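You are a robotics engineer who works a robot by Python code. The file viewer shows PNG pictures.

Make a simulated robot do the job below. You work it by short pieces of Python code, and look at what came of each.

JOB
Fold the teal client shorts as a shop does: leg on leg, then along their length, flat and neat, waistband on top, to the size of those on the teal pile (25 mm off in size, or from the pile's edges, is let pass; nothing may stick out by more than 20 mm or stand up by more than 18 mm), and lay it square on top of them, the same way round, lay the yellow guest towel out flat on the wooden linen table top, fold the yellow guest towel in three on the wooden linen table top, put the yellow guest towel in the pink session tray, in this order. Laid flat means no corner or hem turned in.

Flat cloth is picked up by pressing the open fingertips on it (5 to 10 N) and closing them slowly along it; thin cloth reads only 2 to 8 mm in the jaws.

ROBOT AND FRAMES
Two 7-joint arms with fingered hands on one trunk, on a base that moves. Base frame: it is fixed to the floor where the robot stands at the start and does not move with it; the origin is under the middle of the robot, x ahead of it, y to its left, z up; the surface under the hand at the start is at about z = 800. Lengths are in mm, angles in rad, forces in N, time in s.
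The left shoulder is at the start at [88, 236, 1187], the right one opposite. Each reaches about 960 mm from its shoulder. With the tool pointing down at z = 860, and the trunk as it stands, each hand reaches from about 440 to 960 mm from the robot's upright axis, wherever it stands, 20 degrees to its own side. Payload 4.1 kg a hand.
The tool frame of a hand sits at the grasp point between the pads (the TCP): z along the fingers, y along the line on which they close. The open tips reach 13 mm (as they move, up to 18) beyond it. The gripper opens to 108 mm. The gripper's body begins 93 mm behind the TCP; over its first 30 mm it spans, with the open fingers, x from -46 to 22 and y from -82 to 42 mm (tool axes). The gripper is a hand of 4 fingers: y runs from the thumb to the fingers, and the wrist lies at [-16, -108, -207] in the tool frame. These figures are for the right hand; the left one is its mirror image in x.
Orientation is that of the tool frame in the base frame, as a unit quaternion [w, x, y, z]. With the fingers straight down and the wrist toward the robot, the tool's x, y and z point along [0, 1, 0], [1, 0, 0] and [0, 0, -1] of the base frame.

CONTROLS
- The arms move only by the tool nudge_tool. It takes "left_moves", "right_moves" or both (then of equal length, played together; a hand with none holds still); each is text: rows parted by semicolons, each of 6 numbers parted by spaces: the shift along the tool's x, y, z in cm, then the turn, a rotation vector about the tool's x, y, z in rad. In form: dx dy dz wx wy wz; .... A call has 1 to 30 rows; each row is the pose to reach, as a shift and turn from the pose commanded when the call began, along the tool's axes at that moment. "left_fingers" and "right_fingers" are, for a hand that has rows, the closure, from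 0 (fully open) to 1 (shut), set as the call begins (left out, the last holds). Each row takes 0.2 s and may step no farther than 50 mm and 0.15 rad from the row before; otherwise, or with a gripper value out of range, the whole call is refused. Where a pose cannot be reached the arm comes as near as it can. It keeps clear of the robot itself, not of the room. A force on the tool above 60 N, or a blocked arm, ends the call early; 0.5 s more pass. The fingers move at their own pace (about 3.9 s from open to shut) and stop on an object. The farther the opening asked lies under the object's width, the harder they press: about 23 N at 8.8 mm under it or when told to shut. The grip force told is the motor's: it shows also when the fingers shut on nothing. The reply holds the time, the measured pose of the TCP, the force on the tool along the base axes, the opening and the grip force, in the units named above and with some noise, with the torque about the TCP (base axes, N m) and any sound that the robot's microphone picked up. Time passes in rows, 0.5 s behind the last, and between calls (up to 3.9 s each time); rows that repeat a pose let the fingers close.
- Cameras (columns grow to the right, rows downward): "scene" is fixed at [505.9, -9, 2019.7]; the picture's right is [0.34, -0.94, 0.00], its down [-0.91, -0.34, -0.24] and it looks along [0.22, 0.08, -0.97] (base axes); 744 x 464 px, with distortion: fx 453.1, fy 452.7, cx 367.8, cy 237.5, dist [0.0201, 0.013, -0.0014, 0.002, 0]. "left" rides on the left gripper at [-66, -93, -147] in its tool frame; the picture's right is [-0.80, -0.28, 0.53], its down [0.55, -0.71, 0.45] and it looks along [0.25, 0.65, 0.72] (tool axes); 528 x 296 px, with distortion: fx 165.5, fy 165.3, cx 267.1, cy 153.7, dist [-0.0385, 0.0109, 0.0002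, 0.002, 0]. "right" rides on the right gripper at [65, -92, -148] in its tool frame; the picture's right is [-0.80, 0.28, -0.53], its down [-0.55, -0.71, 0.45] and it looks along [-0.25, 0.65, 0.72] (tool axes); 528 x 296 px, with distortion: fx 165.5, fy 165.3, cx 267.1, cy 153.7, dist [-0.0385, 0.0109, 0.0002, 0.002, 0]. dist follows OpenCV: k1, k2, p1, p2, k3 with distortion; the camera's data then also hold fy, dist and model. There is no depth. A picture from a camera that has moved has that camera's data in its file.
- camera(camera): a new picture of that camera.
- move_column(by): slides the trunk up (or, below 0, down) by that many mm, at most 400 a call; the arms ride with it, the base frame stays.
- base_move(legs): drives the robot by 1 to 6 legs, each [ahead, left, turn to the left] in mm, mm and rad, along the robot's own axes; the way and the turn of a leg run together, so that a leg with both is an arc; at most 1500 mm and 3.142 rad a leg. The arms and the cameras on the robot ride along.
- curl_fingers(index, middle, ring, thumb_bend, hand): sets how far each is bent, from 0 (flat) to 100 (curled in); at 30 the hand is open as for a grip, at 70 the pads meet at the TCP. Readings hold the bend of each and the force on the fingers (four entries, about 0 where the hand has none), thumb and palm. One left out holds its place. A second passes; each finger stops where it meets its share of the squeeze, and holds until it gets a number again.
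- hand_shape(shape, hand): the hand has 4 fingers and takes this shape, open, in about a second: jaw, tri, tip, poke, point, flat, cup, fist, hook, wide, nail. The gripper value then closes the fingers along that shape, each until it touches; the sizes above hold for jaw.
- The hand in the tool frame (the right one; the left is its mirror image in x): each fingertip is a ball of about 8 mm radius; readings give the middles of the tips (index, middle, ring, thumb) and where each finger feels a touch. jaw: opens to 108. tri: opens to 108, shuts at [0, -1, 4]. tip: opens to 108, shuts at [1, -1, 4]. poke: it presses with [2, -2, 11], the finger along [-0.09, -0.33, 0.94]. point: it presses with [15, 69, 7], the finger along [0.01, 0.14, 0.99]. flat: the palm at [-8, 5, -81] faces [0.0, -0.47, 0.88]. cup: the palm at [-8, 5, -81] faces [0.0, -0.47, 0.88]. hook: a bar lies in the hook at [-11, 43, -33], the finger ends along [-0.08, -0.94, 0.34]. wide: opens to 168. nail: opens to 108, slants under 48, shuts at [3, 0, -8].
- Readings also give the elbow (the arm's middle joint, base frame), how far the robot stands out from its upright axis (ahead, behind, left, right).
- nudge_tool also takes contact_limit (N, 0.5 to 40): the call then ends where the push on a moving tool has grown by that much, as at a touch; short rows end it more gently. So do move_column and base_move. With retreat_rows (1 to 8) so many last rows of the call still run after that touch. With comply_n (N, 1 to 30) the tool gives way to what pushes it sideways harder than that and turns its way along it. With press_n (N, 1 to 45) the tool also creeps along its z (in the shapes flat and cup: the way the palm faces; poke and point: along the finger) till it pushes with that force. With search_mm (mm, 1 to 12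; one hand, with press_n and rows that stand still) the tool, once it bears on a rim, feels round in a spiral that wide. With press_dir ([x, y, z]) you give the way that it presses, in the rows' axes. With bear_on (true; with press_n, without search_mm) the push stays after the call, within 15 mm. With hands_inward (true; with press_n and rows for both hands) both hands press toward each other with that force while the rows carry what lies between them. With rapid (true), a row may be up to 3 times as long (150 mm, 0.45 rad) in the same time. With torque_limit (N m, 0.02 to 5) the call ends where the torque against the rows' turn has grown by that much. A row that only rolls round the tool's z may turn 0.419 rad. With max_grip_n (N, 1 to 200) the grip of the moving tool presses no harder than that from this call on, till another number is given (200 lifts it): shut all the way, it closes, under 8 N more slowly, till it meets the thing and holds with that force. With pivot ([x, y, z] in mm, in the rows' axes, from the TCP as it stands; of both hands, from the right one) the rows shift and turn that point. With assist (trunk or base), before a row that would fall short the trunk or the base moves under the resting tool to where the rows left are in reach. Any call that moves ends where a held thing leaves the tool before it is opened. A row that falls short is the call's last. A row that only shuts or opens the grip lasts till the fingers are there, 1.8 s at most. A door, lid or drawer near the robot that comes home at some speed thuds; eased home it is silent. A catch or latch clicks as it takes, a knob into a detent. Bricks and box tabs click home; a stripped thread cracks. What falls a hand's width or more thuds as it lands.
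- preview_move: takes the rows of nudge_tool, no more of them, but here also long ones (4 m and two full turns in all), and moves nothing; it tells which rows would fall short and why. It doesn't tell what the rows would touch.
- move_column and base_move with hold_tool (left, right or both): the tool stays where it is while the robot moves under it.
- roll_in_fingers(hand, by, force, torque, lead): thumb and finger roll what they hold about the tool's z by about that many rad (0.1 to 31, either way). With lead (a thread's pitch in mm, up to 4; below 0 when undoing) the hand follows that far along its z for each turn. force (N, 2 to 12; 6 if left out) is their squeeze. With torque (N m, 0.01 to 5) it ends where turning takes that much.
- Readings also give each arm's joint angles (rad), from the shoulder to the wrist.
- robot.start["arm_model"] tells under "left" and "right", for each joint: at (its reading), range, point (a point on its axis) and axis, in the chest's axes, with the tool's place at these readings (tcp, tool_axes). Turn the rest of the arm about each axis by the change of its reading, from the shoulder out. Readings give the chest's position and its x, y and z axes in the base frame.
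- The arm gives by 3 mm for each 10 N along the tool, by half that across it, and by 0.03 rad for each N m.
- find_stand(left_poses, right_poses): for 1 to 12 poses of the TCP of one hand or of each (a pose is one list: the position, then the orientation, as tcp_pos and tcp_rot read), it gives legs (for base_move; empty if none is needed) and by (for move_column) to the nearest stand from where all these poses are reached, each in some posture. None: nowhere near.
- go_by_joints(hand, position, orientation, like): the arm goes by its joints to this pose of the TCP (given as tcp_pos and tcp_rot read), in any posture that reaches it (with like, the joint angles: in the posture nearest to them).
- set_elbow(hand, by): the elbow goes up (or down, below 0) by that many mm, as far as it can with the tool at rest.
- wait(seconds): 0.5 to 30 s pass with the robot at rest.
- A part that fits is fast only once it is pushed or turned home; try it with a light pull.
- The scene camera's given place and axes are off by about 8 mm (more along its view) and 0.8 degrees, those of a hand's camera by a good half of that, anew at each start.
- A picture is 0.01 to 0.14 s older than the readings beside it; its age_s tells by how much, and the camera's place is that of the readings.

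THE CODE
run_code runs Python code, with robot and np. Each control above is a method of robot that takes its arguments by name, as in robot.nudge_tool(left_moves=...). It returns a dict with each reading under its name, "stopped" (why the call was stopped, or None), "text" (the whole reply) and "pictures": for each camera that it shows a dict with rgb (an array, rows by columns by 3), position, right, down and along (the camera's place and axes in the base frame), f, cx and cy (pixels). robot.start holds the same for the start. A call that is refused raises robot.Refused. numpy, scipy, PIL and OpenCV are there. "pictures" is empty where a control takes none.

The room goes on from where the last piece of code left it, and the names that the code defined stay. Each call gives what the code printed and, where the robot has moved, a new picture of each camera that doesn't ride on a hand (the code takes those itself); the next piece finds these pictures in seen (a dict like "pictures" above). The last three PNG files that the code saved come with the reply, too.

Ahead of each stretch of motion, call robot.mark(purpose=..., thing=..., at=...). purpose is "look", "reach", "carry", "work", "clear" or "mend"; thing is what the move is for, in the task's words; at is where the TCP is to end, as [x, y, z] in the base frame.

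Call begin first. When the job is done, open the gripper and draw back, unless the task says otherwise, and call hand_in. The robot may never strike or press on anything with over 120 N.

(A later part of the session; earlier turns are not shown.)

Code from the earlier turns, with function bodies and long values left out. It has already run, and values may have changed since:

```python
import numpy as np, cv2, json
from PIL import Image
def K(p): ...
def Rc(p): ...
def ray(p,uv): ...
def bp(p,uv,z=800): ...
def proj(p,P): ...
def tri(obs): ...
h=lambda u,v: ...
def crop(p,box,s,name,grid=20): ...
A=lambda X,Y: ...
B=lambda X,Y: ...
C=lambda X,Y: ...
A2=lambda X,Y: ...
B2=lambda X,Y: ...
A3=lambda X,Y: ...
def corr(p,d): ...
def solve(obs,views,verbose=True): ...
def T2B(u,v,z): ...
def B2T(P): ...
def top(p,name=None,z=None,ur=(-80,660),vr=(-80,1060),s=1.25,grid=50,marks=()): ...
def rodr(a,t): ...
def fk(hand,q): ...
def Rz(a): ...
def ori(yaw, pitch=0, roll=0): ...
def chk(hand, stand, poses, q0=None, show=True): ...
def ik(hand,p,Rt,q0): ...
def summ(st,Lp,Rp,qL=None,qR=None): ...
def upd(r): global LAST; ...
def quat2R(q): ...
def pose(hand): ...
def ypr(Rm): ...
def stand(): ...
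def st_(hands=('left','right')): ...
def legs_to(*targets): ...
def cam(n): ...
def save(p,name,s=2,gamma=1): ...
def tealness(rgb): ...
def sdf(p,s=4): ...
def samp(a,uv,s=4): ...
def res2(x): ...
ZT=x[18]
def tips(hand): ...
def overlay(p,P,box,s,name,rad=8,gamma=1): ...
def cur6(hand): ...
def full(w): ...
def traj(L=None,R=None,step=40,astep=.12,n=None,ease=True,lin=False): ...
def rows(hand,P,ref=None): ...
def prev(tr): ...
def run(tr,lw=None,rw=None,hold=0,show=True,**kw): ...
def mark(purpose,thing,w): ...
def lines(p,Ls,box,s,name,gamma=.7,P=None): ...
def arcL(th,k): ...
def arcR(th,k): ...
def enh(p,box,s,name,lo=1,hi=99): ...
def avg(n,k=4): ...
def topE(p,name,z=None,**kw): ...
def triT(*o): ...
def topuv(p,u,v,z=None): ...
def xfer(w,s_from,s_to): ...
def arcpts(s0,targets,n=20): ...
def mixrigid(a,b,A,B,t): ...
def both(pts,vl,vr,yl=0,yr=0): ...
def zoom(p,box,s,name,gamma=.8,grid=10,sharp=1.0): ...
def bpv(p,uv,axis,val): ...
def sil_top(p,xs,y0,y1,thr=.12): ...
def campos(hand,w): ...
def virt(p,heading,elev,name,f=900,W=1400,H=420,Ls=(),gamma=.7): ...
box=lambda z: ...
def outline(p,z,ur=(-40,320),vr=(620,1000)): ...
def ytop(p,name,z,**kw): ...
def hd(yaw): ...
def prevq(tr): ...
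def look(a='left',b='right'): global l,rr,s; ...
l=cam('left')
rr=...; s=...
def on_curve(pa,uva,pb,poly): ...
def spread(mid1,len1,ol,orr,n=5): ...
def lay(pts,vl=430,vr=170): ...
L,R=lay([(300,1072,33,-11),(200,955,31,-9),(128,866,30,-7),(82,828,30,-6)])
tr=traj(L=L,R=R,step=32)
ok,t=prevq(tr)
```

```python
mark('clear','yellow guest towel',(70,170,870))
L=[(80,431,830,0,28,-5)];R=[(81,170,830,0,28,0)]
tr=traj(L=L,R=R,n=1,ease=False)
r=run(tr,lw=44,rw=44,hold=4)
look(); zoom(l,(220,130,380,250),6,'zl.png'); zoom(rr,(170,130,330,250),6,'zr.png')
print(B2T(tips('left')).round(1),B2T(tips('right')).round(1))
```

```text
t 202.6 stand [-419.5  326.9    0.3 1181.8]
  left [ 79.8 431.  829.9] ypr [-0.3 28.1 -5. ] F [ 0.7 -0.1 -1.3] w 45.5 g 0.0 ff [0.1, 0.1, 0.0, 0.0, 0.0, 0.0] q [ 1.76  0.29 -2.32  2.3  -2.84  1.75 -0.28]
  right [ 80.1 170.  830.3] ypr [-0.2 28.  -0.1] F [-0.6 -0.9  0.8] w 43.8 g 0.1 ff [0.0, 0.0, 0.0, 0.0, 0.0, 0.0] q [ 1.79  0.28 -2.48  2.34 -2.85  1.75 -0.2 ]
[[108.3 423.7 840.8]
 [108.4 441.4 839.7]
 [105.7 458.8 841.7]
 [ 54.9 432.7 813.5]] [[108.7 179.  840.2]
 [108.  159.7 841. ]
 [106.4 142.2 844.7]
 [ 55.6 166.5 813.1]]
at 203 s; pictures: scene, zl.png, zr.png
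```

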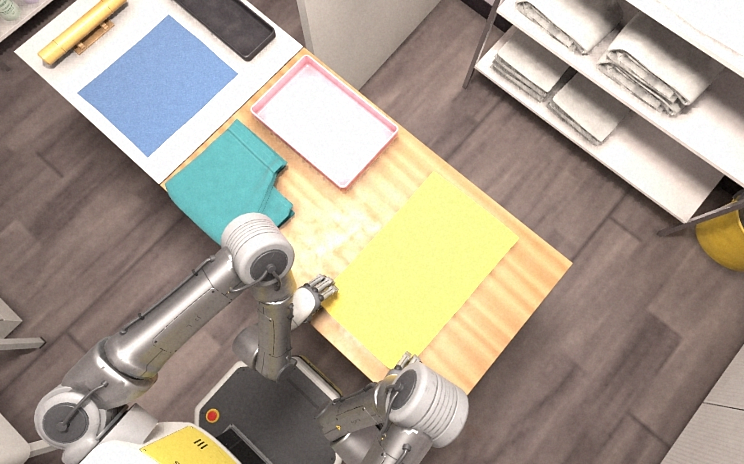

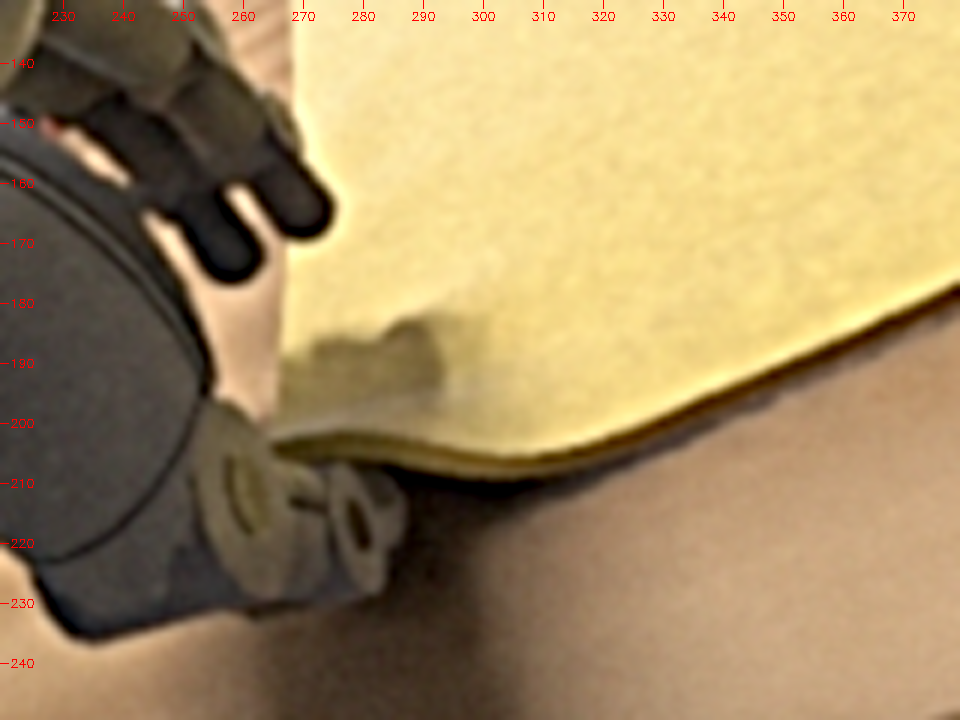

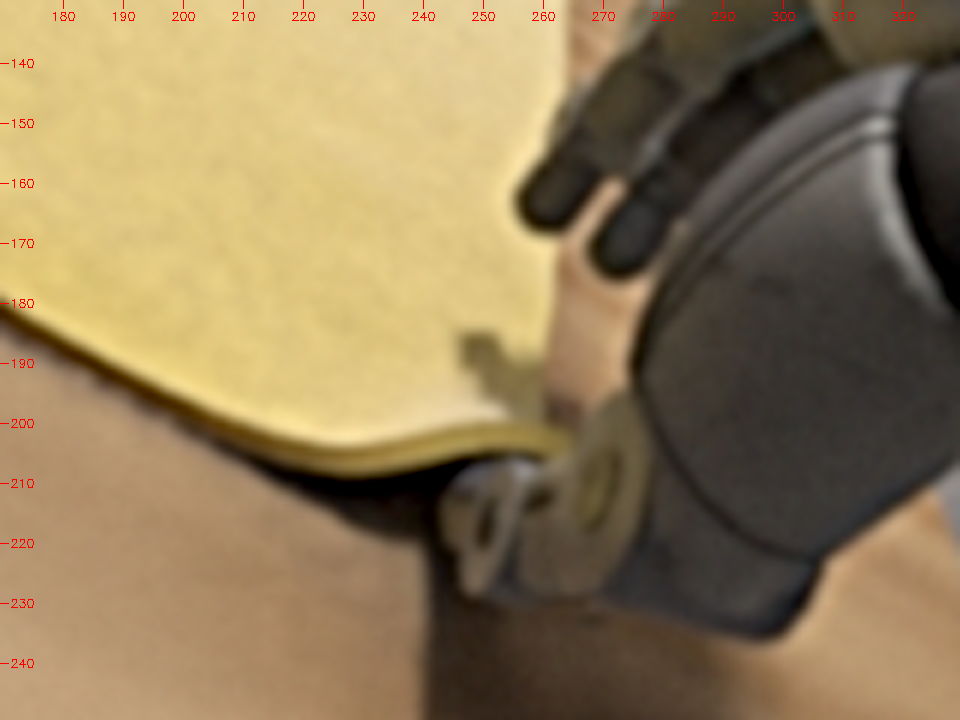

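```python
L=[(60,431,828,0,20,-3),(57,430,845,0,14,-1),(66,428,872,0,10,0)];R=[(60,170,828,0,20,0),(57,171,845,0,14,0),(66,173,872,0,10,0)]
tr=traj(L=L,R=R,step=14)
ok,t=prevq(tr); print(ok,t,len(tr['left']))
if ok:
    r=run(tr)
    look(); save(l,'l.png',gamma=.8); save(rr,'r.png',gamma=.8); top(s,'t.png',ur=(-30,640),vr=(0,650),s=1.6)
```

```text
True every row is in reach 6
t 204.1 stand [-419.6  326.8    0.3 1182.2]
  left [ 66.1 427.4 872.5] ypr [ 0.2 10.   0.2] F [-0.1  0.2 -0.6] w 45.1 g 0.0 ff [0.0, 0.0, 0.1, 0.0, 0.0, 0.1] q [ 2.02  0.44 -2.24  2.31 -2.52  1.25 -0.48]
  right [ 66.7 173.2 871.9] ypr [ 0.2  9.9 -0. ] F [-0.7  0.9 -0.5] w 43.8 g 0.2 ff [0.0, 0.1, 0.1, 0.0, 0.1, 0.1] q [ 2.    0.56 -2.35  2.4  -2.67  1.24 -0.46]
at 204 s; pictures: scene, l.png, r.png, t.png
```

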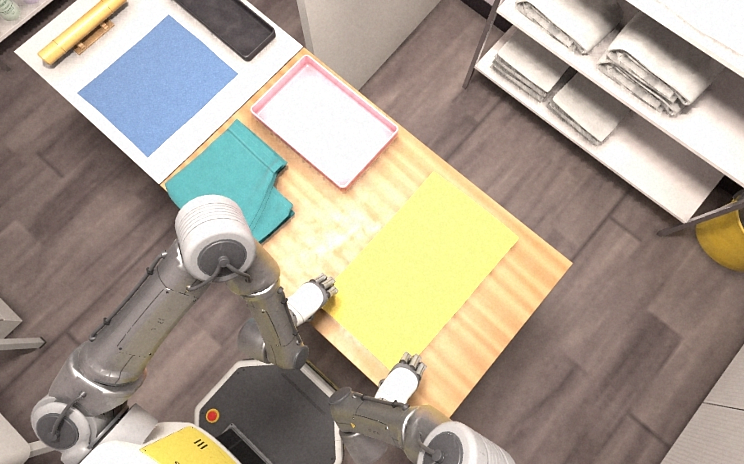

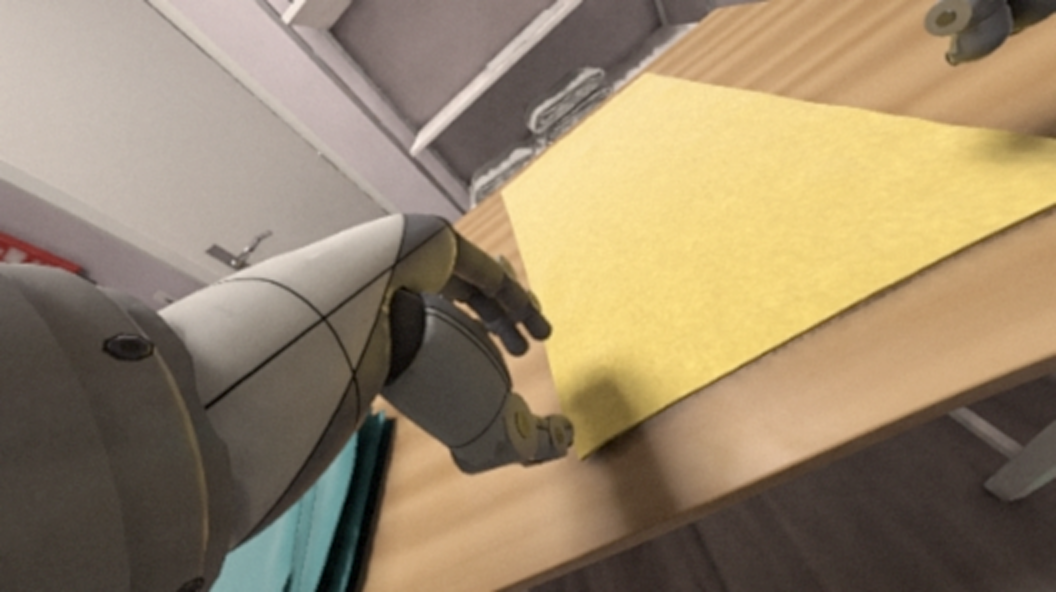

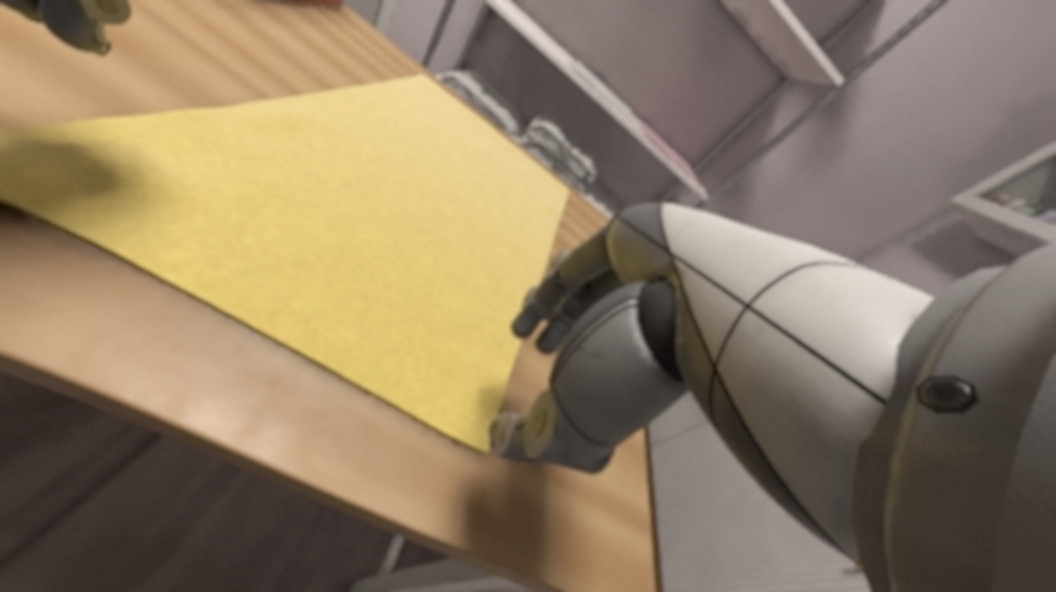

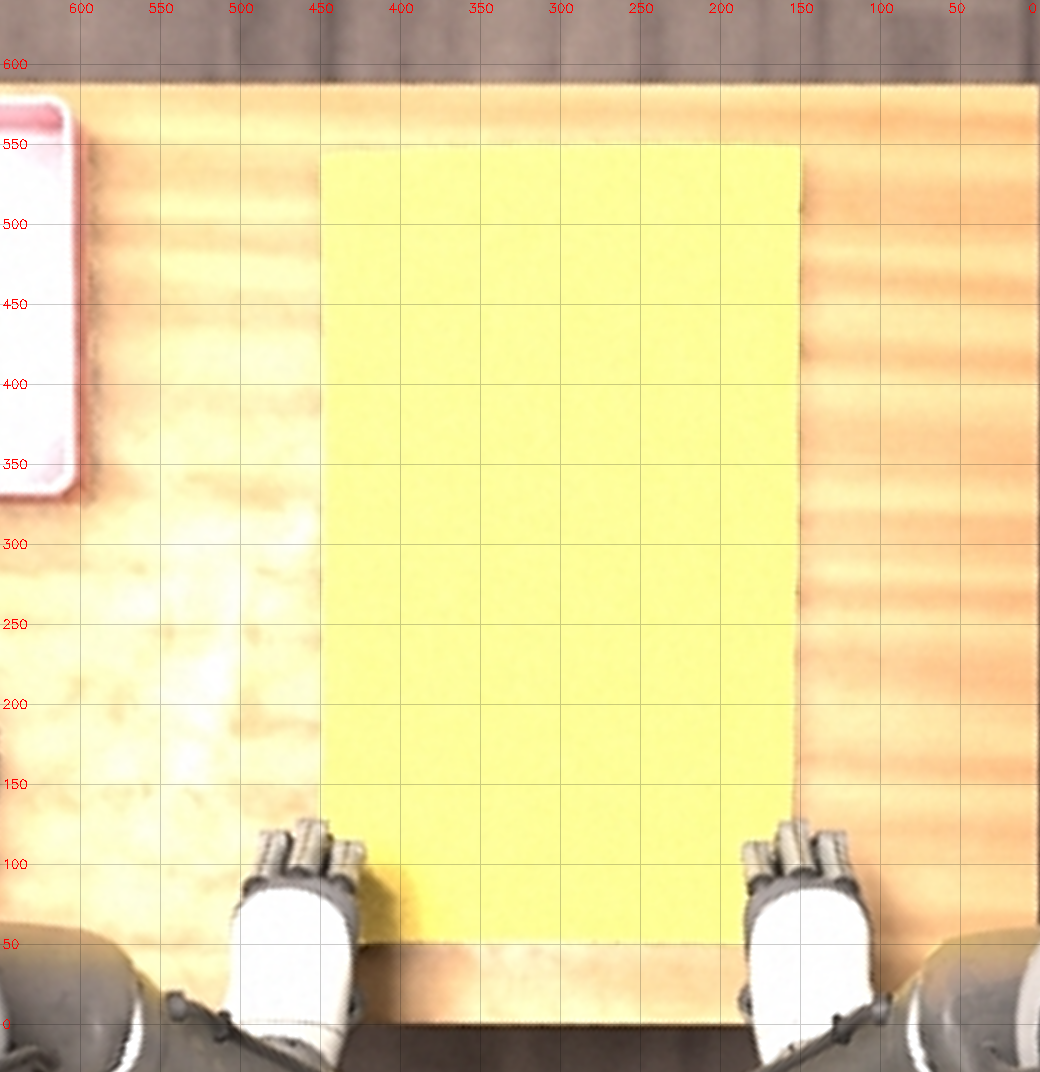

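```python
r=upd(robot.wait(seconds=2.0))
look()
top(l,'tl.png',z=ZT+2.5,ur=(0,200),vr=(250,500),s=4,grid=20); top(rr,'tr.png',z=ZT+2.5,ur=(0,200),vr=(100,350),s=4,grid=20)
a=cv2.resize(l['rgb'][190:250,260:340],None,fx=7,fy=7,interpolation=cv2.INTER_CUBIC); b=cv2.resize(rr['rgb'][190:250,190:270],None,fx=7,fy=7,interpolation=cv2.INTER_CUBIC)
c=cv2.resize(l['rgb'][20:110,230:350],None,fx=14/3,fy=14/3,interpolation=cv2.INTER_CUBIC); d=cv2.resize(rr['rgb'][20:110,180:300],None,fx=14/3,fy=14/3,interpolation=cv2.INTER_CUBIC)
Image.fromarray(np.vstack([np.hstack([c[:420,:560],d[:420,:560]]),np.hstack([a,b])])).save('z.png')
```

```text
at 206 s; pictures: scene, tl.png, tr.png, z.png
```

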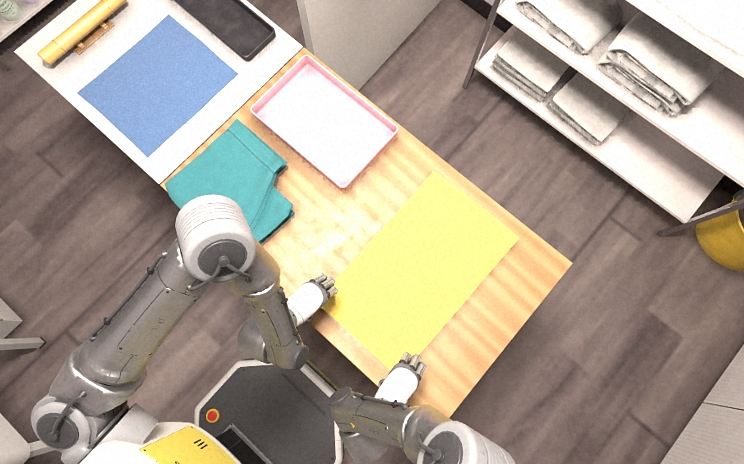

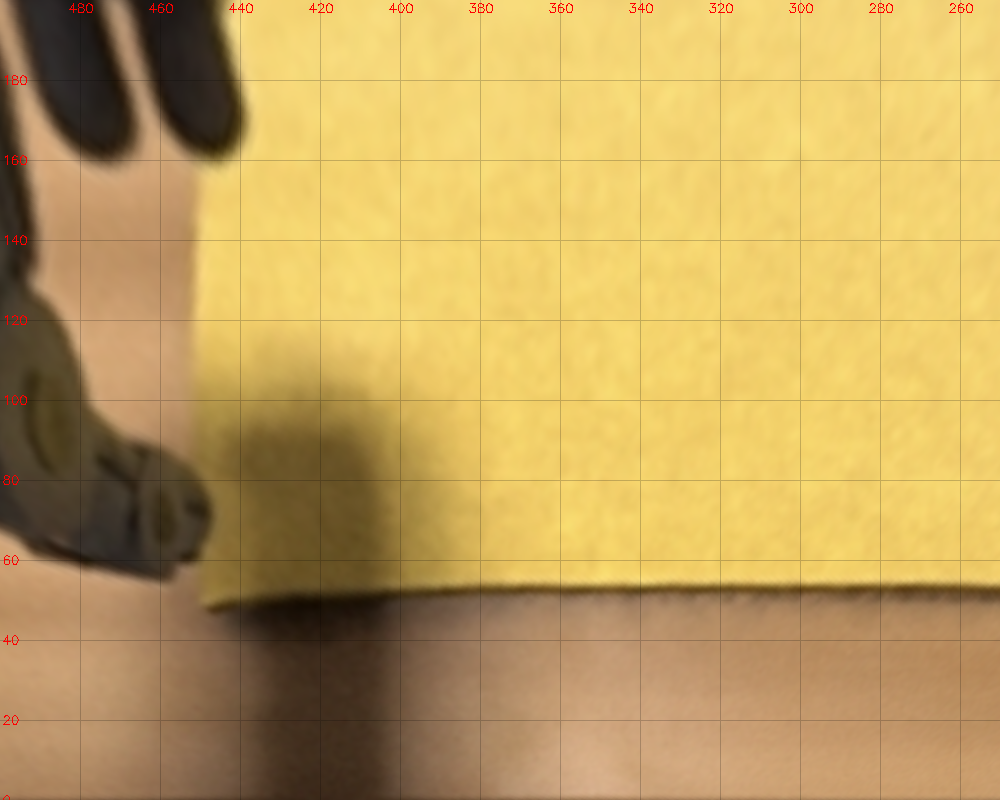

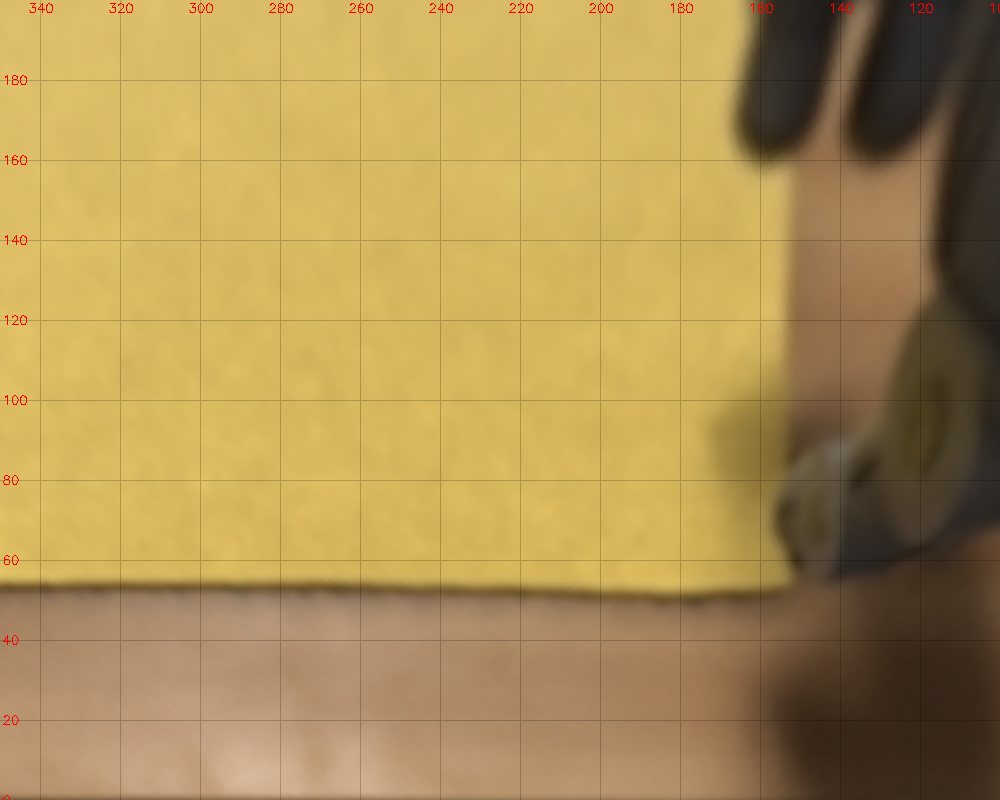

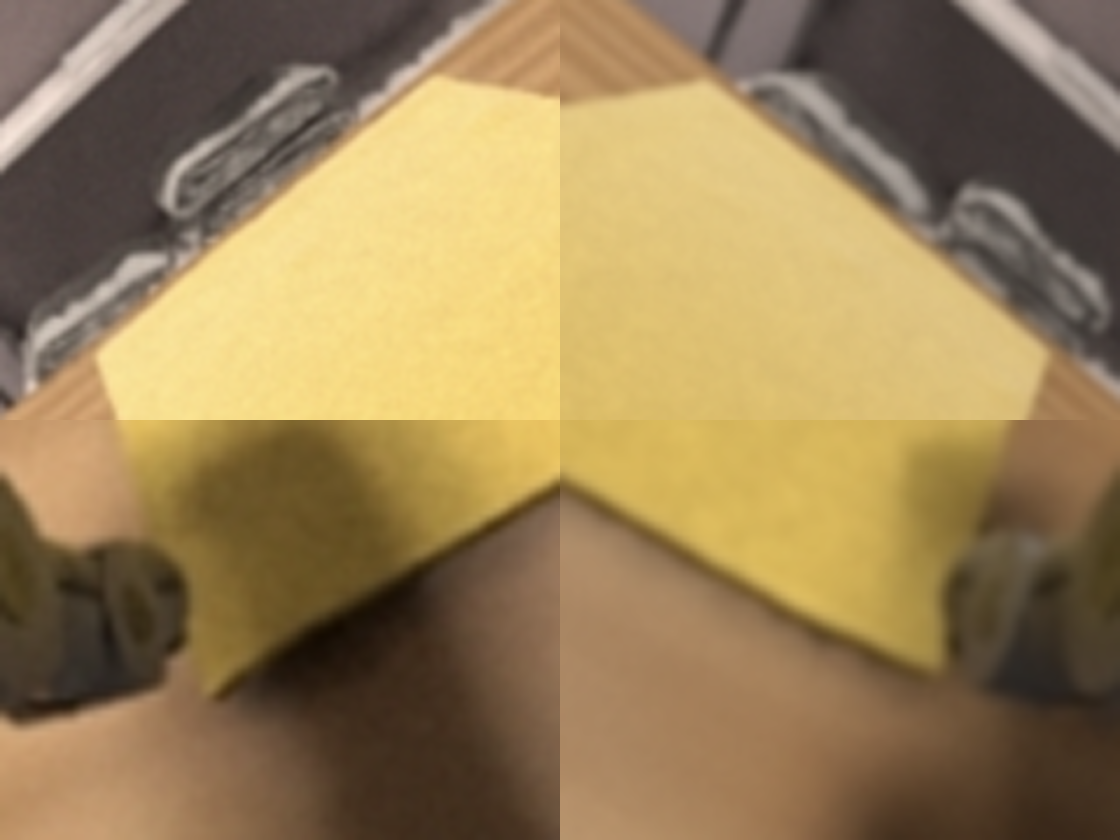

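```python
L=[(76,419,845,0,4,0),(79,415,819.5,0,1.5,0)];R=[(76,183,845,0,4,0),(79,187,819.5,0,1.5,0)]
tr=traj(L=L,R=R,step=14)
ok,t=prevq(tr); print(ok,t,len(tr['left']))
if ok:
    mark('reach','yellow guest towel',R[-1])
    r=run(tr,lw=36,rw=36)
    print(B2T(tips('left')).round(1),B2T(tips('right')).round(1))
    Z=lambda n:';'.join(['0 0 0 0 0 0']*n)
    mark('work','yellow guest towel',(79,187,815))
    r=upd(robot.nudge_tool(left_moves=Z(4),right_moves=Z(4),press_n=7)); st_()
    print(B2T(tips('left')).round(1),B2T(tips('right')).round(1))
    r=upd(robot.nudge_tool(left_moves=Z(9),right_moves=Z(9),left_fingers=1.0,right_fingers=1.0,press_n=7)); st_()
    print(B2T(tips('left')).round(1),B2T(tips('right')).round(1))
    look(); zoom(l,(220,130,380,250),6,'zl.png'); zoom(rr,(170,130,330,250),6,'zr.png'); top(s,'t.png',ur=(-30,640),vr=(0,650),s=1.6)
```

```text
True every row is in reach 6
t 207.8 stand [-419.5  326.9    0.3 1182.9]
  left [ 78.9 415.4 819.6] ypr [-0.2  1.6  0. ] F [ 0.8  1.7 -1.4] w 35.7 g 0.1 ff [0.0, 0.0, 0.0, 0.0, 0.0, 0.0] q [ 1.94  0.41 -2.27  2.14 -2.48  1.02 -0.59]
  right [ 79.2 186.9 819.6] ypr [0.2 1.5 0.2] F [-1.1 -0.1  0.1] w 35.3 g 0.1 ff [0.1, 0.0, 0.1, 0.0, 0.1, 0.0] q [ 1.84  0.64 -2.24  2.21 -2.57  1.07 -0.73]
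[[104.6 407.1 815.9]
 [104.  424.9 816.2]
 [104.3 442.2 820.3]
 [ 53.5 418.1 815.9]] [[104.6 195.8 816.4]
 [104.4 177.1 816.2]
 [106.2 158.  820.4]
 [ 53.2 184.6 815.9]]
t 209.0 stand [-419.6  326.8    0.3 1183. ]
  left [ 79.  414.8 815.1] ypr [-0.3  1.6  0. ] F [-0.1  2.3  8.2] w 35.7 g 0.0 ff [0.2, 0.0, 0.0, 0.0, 0.0, 0.0] q [ 1.93  0.41 -2.27  2.12 -2.48  1.02 -0.59]
  right [ 79.2 186.9 815.3] ypr [-0.   1.5  0.2] F [-1.1 -1.1  7.1] w 36.0 g 0.1 ff [0.0, 0.0, 0.0, 0.1, 0.0, 0.1] q [ 1.83  0.64 -2.24  2.2  -2.58  1.07 -0.73]
[[104.7 406.4 811.4]
 [104.1 424.2 811.7]
 [104.5 441.5 815.8]
 [ 53.6 417.6 811.4]] [[104.6 195.9 812.1]
 [104.3 177.2 811.9]
 [106.1 158.  816.1]
 [ 53.2 184.8 811.6]]
t 213.2 stand [-419.6  326.8    0.3 1182.9]
  left [ 79.4 414.3 815.6] ypr [-0.1  1.7 -0.2] F [-0.2 -0.1  8. ] w 0.0 g 22.9 ff [0.1, 0.1, 0.0, 0.1, 0.0, 0.1] q [ 1.93  0.41 -2.27  2.12 -2.48  1.02 -0.59]
  right [ 79.8 188.2 818.4] ypr [0.2 1.6 0.4] F [0.3 4.4 5.7] w 0.0 g 22.6 ff [0.1, 0.0, 0.0, 0.0, 0.0, 0.0] q [ 1.84  0.64 -2.24  2.2  -2.58  1.06 -0.73]
[[ 80.5 404.5 811.3]
 [ 82.1 422.2 810.2]
 [ 79.1 440.9 816. ]
 [ 65.1 414.4 812.3]] [[ 81.4 197.  814.5]
 [ 81.3 175.7 813.1]
 [ 80.1 159.8 817.9]
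 [ 66.6 188.2 815.2]]
at 213 s; pictures: scene, zl.png, zr.png, t.png
```

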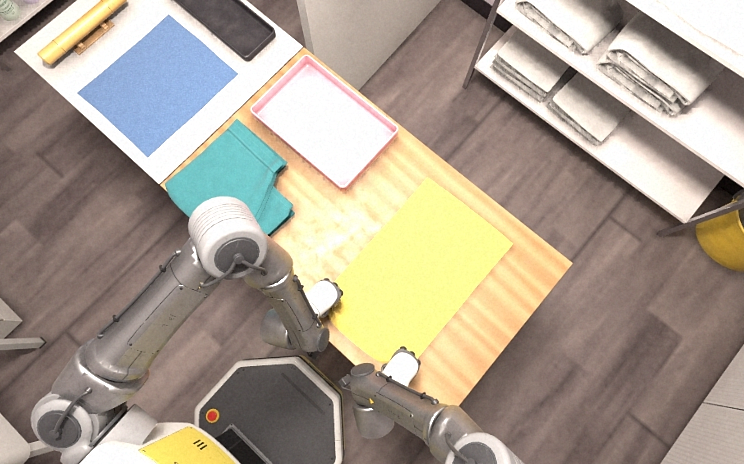

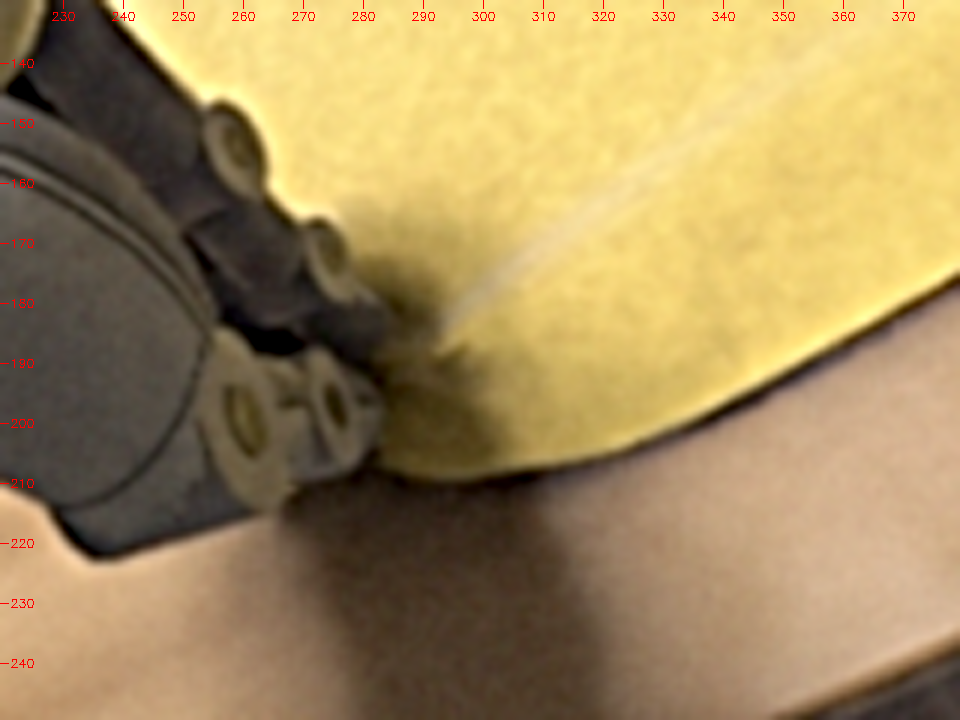

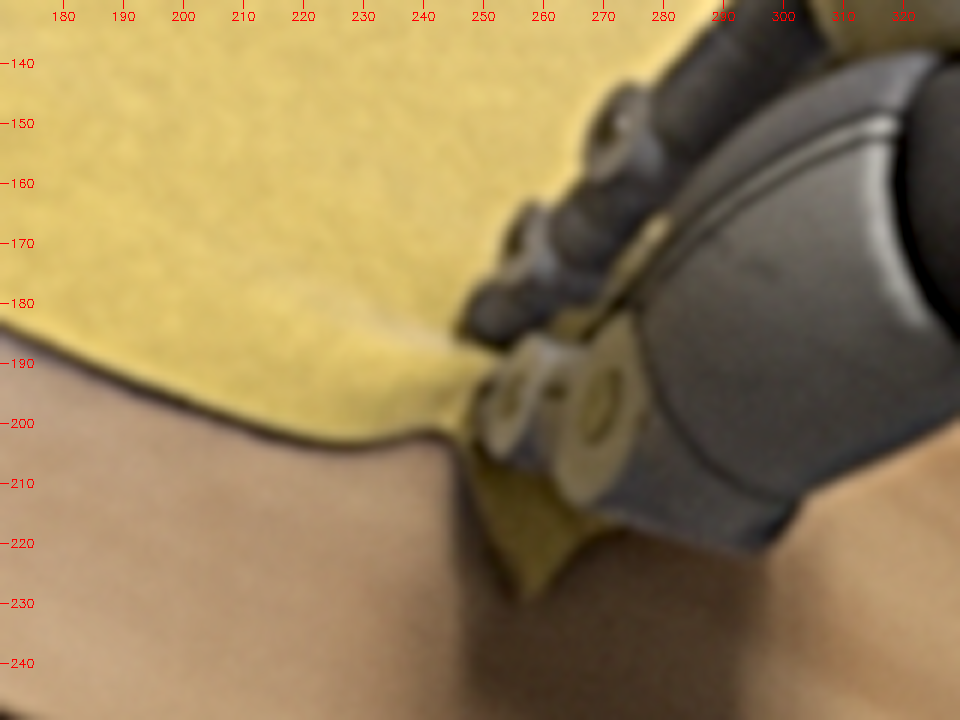

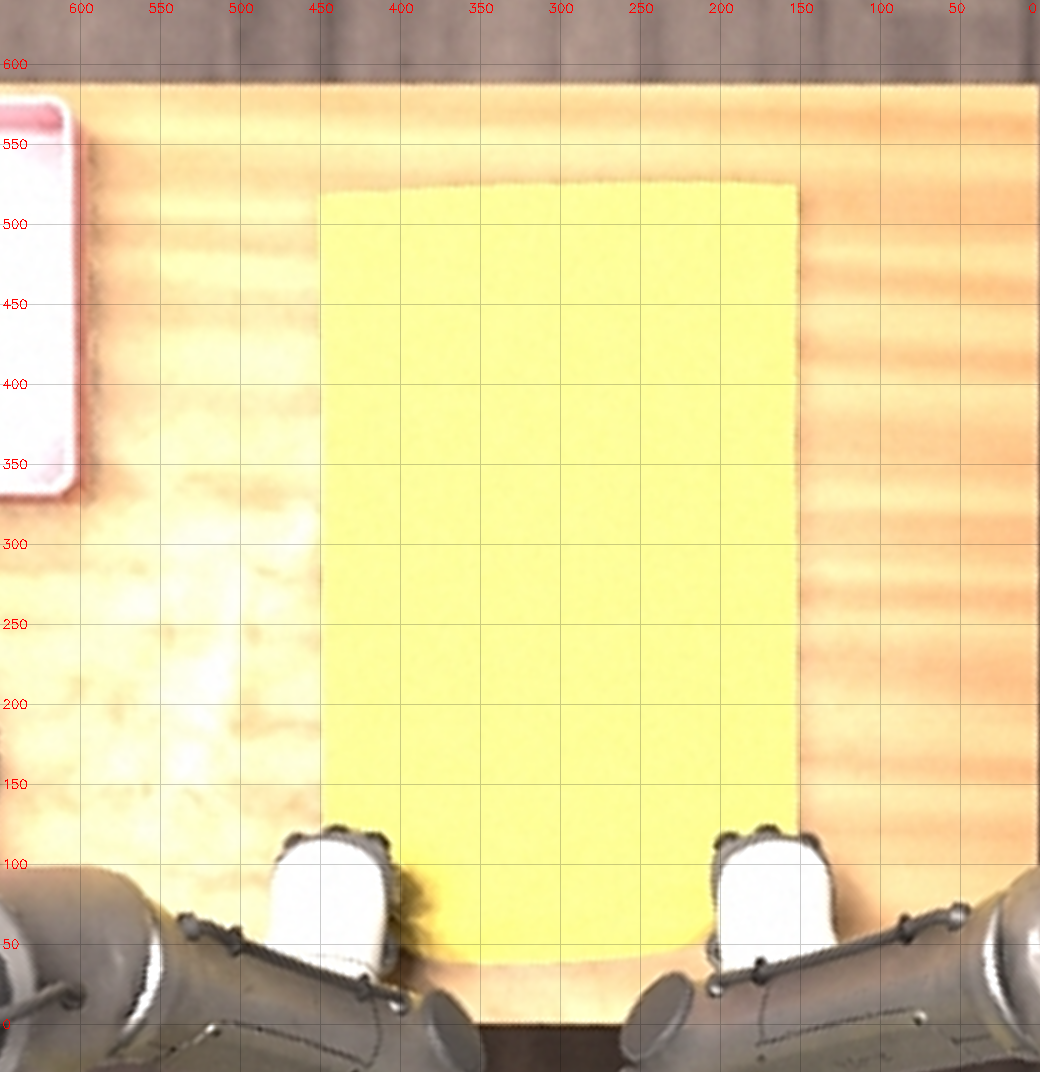

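```python
pts=[(92,850,0),(140,900,-3),(198,916,-7),(250,880,-12),(283,846,-15),(298,829,-15)]
L,R=both(pts,414.5,188)
tr=traj(L=L,R=R,step=26)
ok,t=prevq(tr); print(ok,t,len(tr['left']))
if ok:
    mark('work','yellow guest towel',R[-1])
    r=run(tr)
    print(B2T(tips('left')).round(1),B2T(tips('right')).round(1))
    look(); save(l,'l.png',gamma=.8); save(rr,'r.png',gamma=.8); top(s,'t.png',ur=(-30,640),vr=(0,650),s=1.6)
```

```text
True every row is in reach 15
STOPPED: stopped in row 5 (right hand): the held thing left the tool; the commanded pose is now the measured one
t 214.5 stand [-419.6  326.8    0.3 1182.6]
  left [106.8 414.5 869.4] ypr [-0.  -1.4 -0. ] F [0.1 0.5 1.1] w 0.0 g 22.6 ff [0.0, 0.0, 0.0, 0.0, 0.0, 0.0] q [ 2.05  0.53 -2.26  2.07 -2.28  0.84 -0.82]
  right [107.6 186.6 869.5] ypr [-0.1 -1.2 -0.4] F [-1.1 -0.6 -0.5] w 0.0 g 20.5 ff [0.0, 0.0, 0.0, 0.0, 0.0, 0.1] q [ 1.97  0.74 -2.24  2.14 -2.35  0.89 -0.95]
[[100.6 407.2 868.4]
 [109.6 421.6 864.1]
 [106.4 441.  869.9]
 [ 94.4 415.2 866. ]] [[110.2 195.6 865.5]
 [103.  176.5 869.2]
 [108.8 158.5 869.2]
 [103.9 188.8 868.3]]
at 215 s; pictures: scene, l.png, r.png, t.png
```

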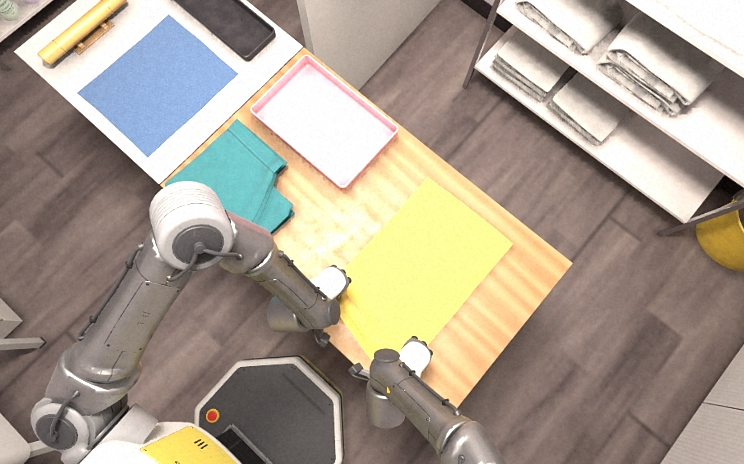

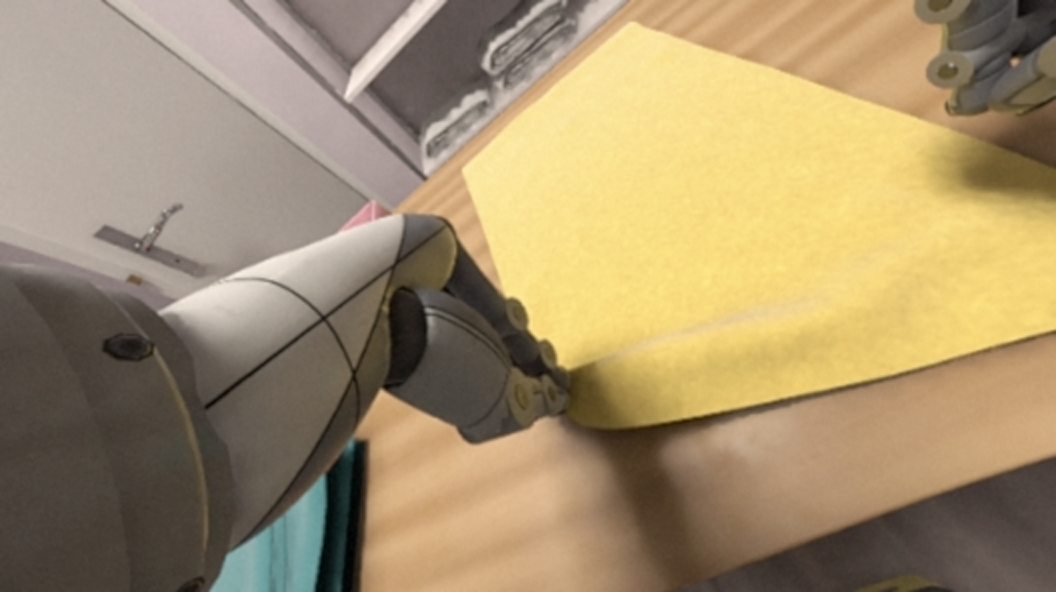

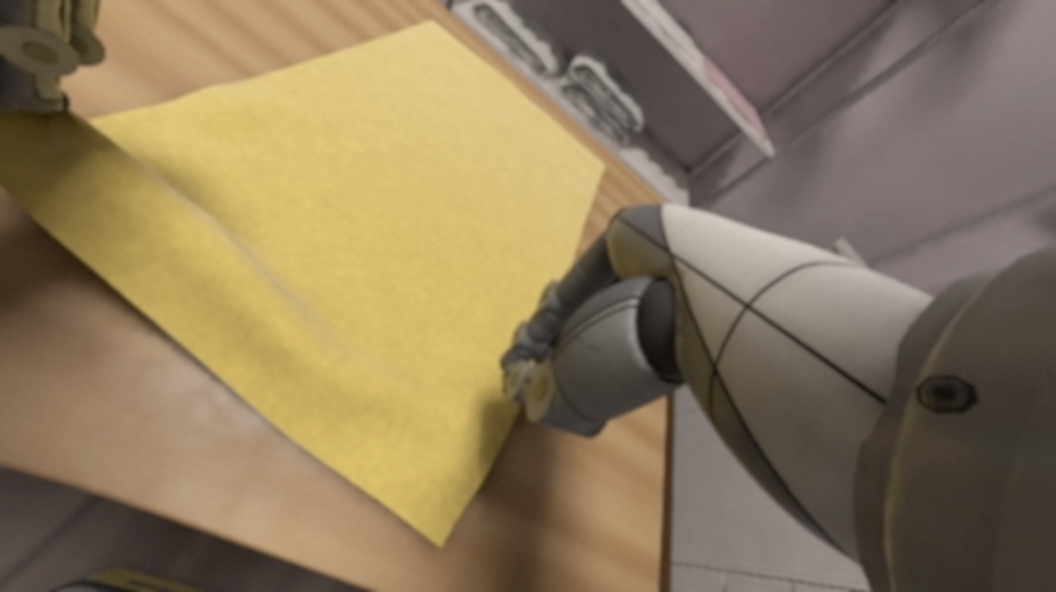

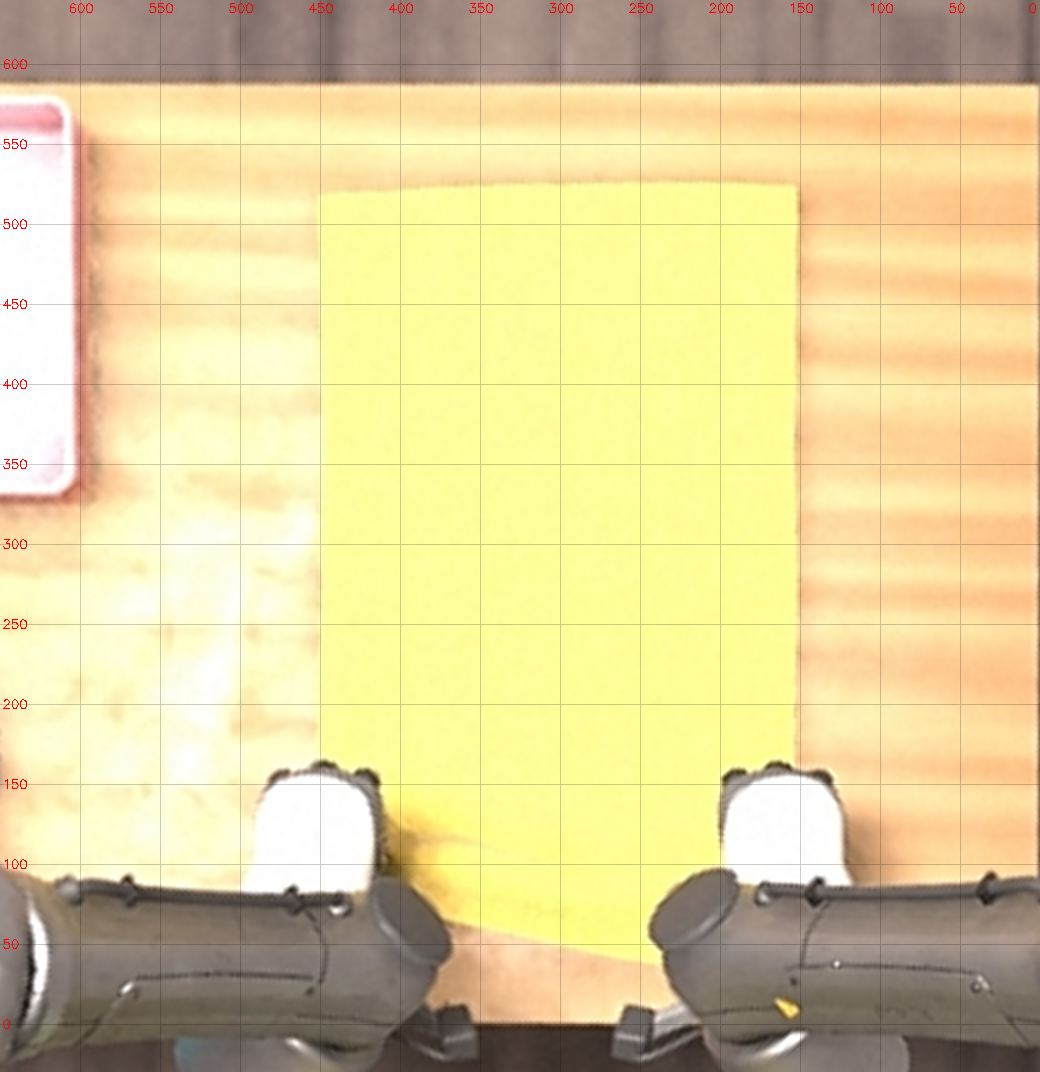

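```python
zoom(l,(240,160,340,230),10,'zl.png',gamma=.6); zoom(rr,(0,20,120,130),8,'zr.png',gamma=.6)
top(rr,'tr.png',z=ZT+2.5,ur=(-20,200),vr=(100,400),s=3.5,grid=20)
```

```text
at 215 s; pictures: zl.png, zr.png, tr.png
```

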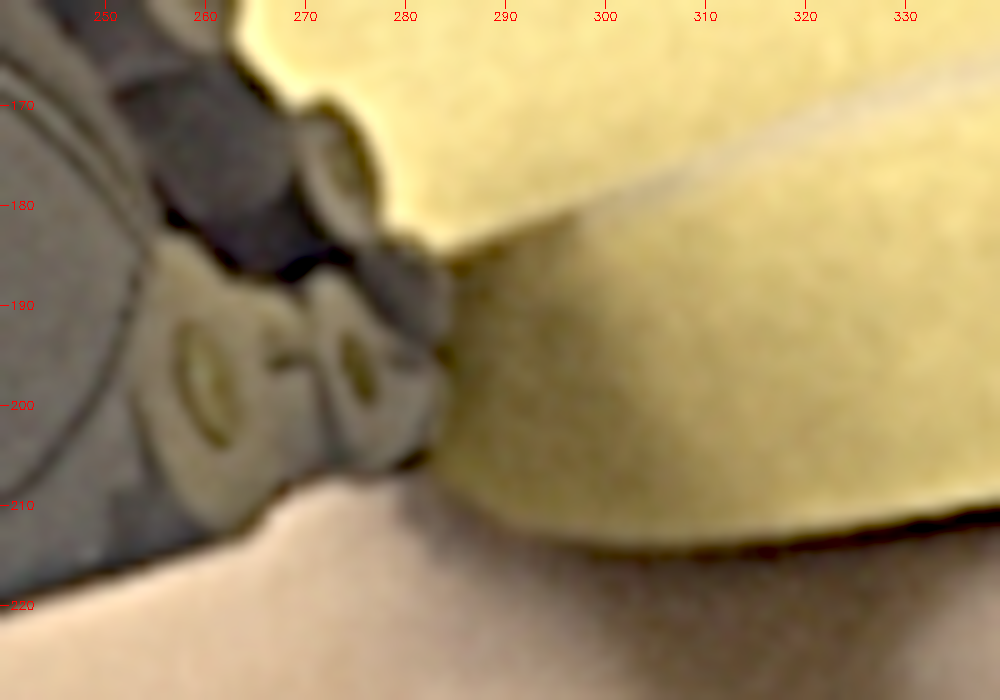

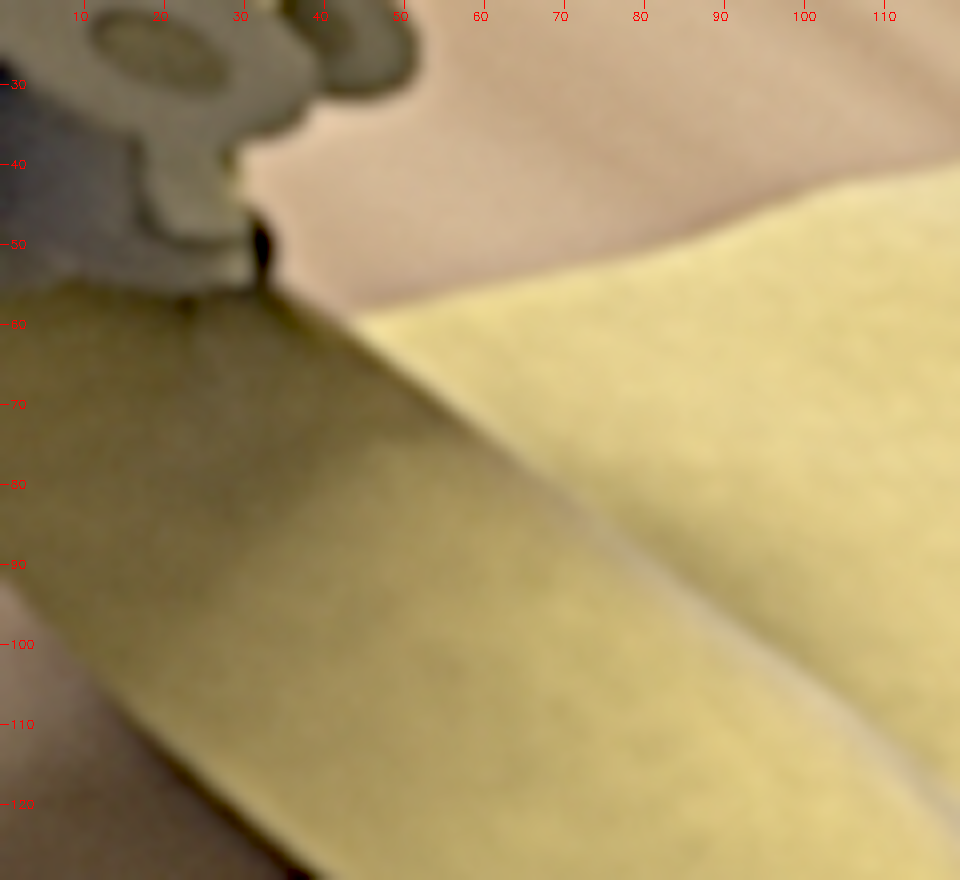

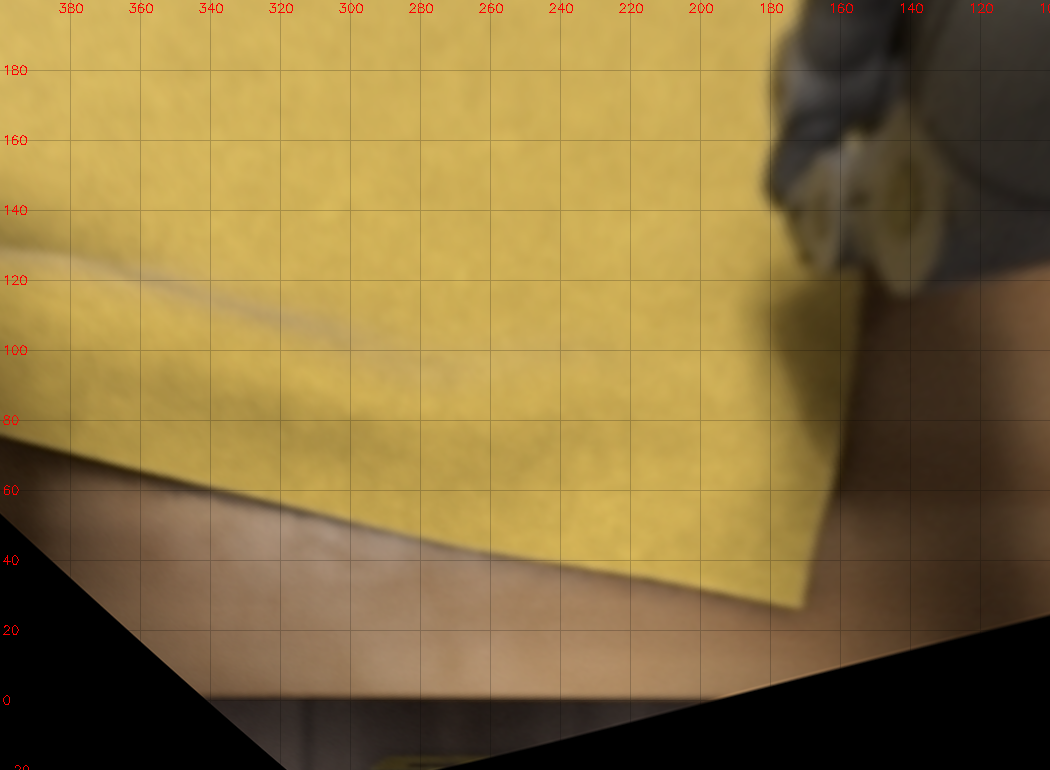

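```python
L=[(92,414.5,845,0,0,0),(79,414.5,820,0,1.5,0)];R=[(82,188,855,0,1,0),(66,190,832,0,2.2,0)]
tr=traj(L=L,R=R,step=14)
ok,t=prevq(tr); print(ok,t,len(tr['left']))
if ok:
    mark('mend','yellow guest towel',R[-1])
    r=run(tr,rw=50)
    print(B2T(tips('left')).round(1),B2T(tips('right')).round(1))
    look(); save(l,'l.png',gamma=.8); save(rr,'r.png',gamma=.8); top(rr,'tr.png',z=ZT+2.5,ur=(-20,200),vr=(100,400),s=3.5,grid=20)
```

```text
True every row is in reach 6
t 216.6 stand [-419.5  326.9    0.3 1182.7]
  left [ 79.5 414.3 820.6] ypr [-0.   1.6 -0.1] F [0.9 0.1 1.3] w 0.0 g 22.9 ff [0.0, 0.0, 0.1, 0.0, 0.0, 0.1] q [ 1.9   0.46 -2.22  2.13 -2.46  1.06 -0.66]
  right [ 66.  190.5 831.9] ypr [-0.   2.1 -0. ] F [-0.3 -0.6 -0.3] w 49.7 g 0.0 ff [0.1, 0.0, 0.1, 0.0, 0.1, 0.0] q [ 1.82  0.68 -2.18  2.26 -2.55  1.14 -0.77]
[[ 73.3 406.9 819.2]
 [ 82.5 421.3 815.5]
 [ 79.1 440.8 821. ]
 [ 67.3 414.8 816.6]] [[ 97.8 199.5 828.1]
 [ 98.9 180.  828.8]
 [ 99.3 162.3 831.2]
 [ 32.8 188.1 828.4]]
at 217 s; pictures: scene, l.png, r.png, tr.png
```

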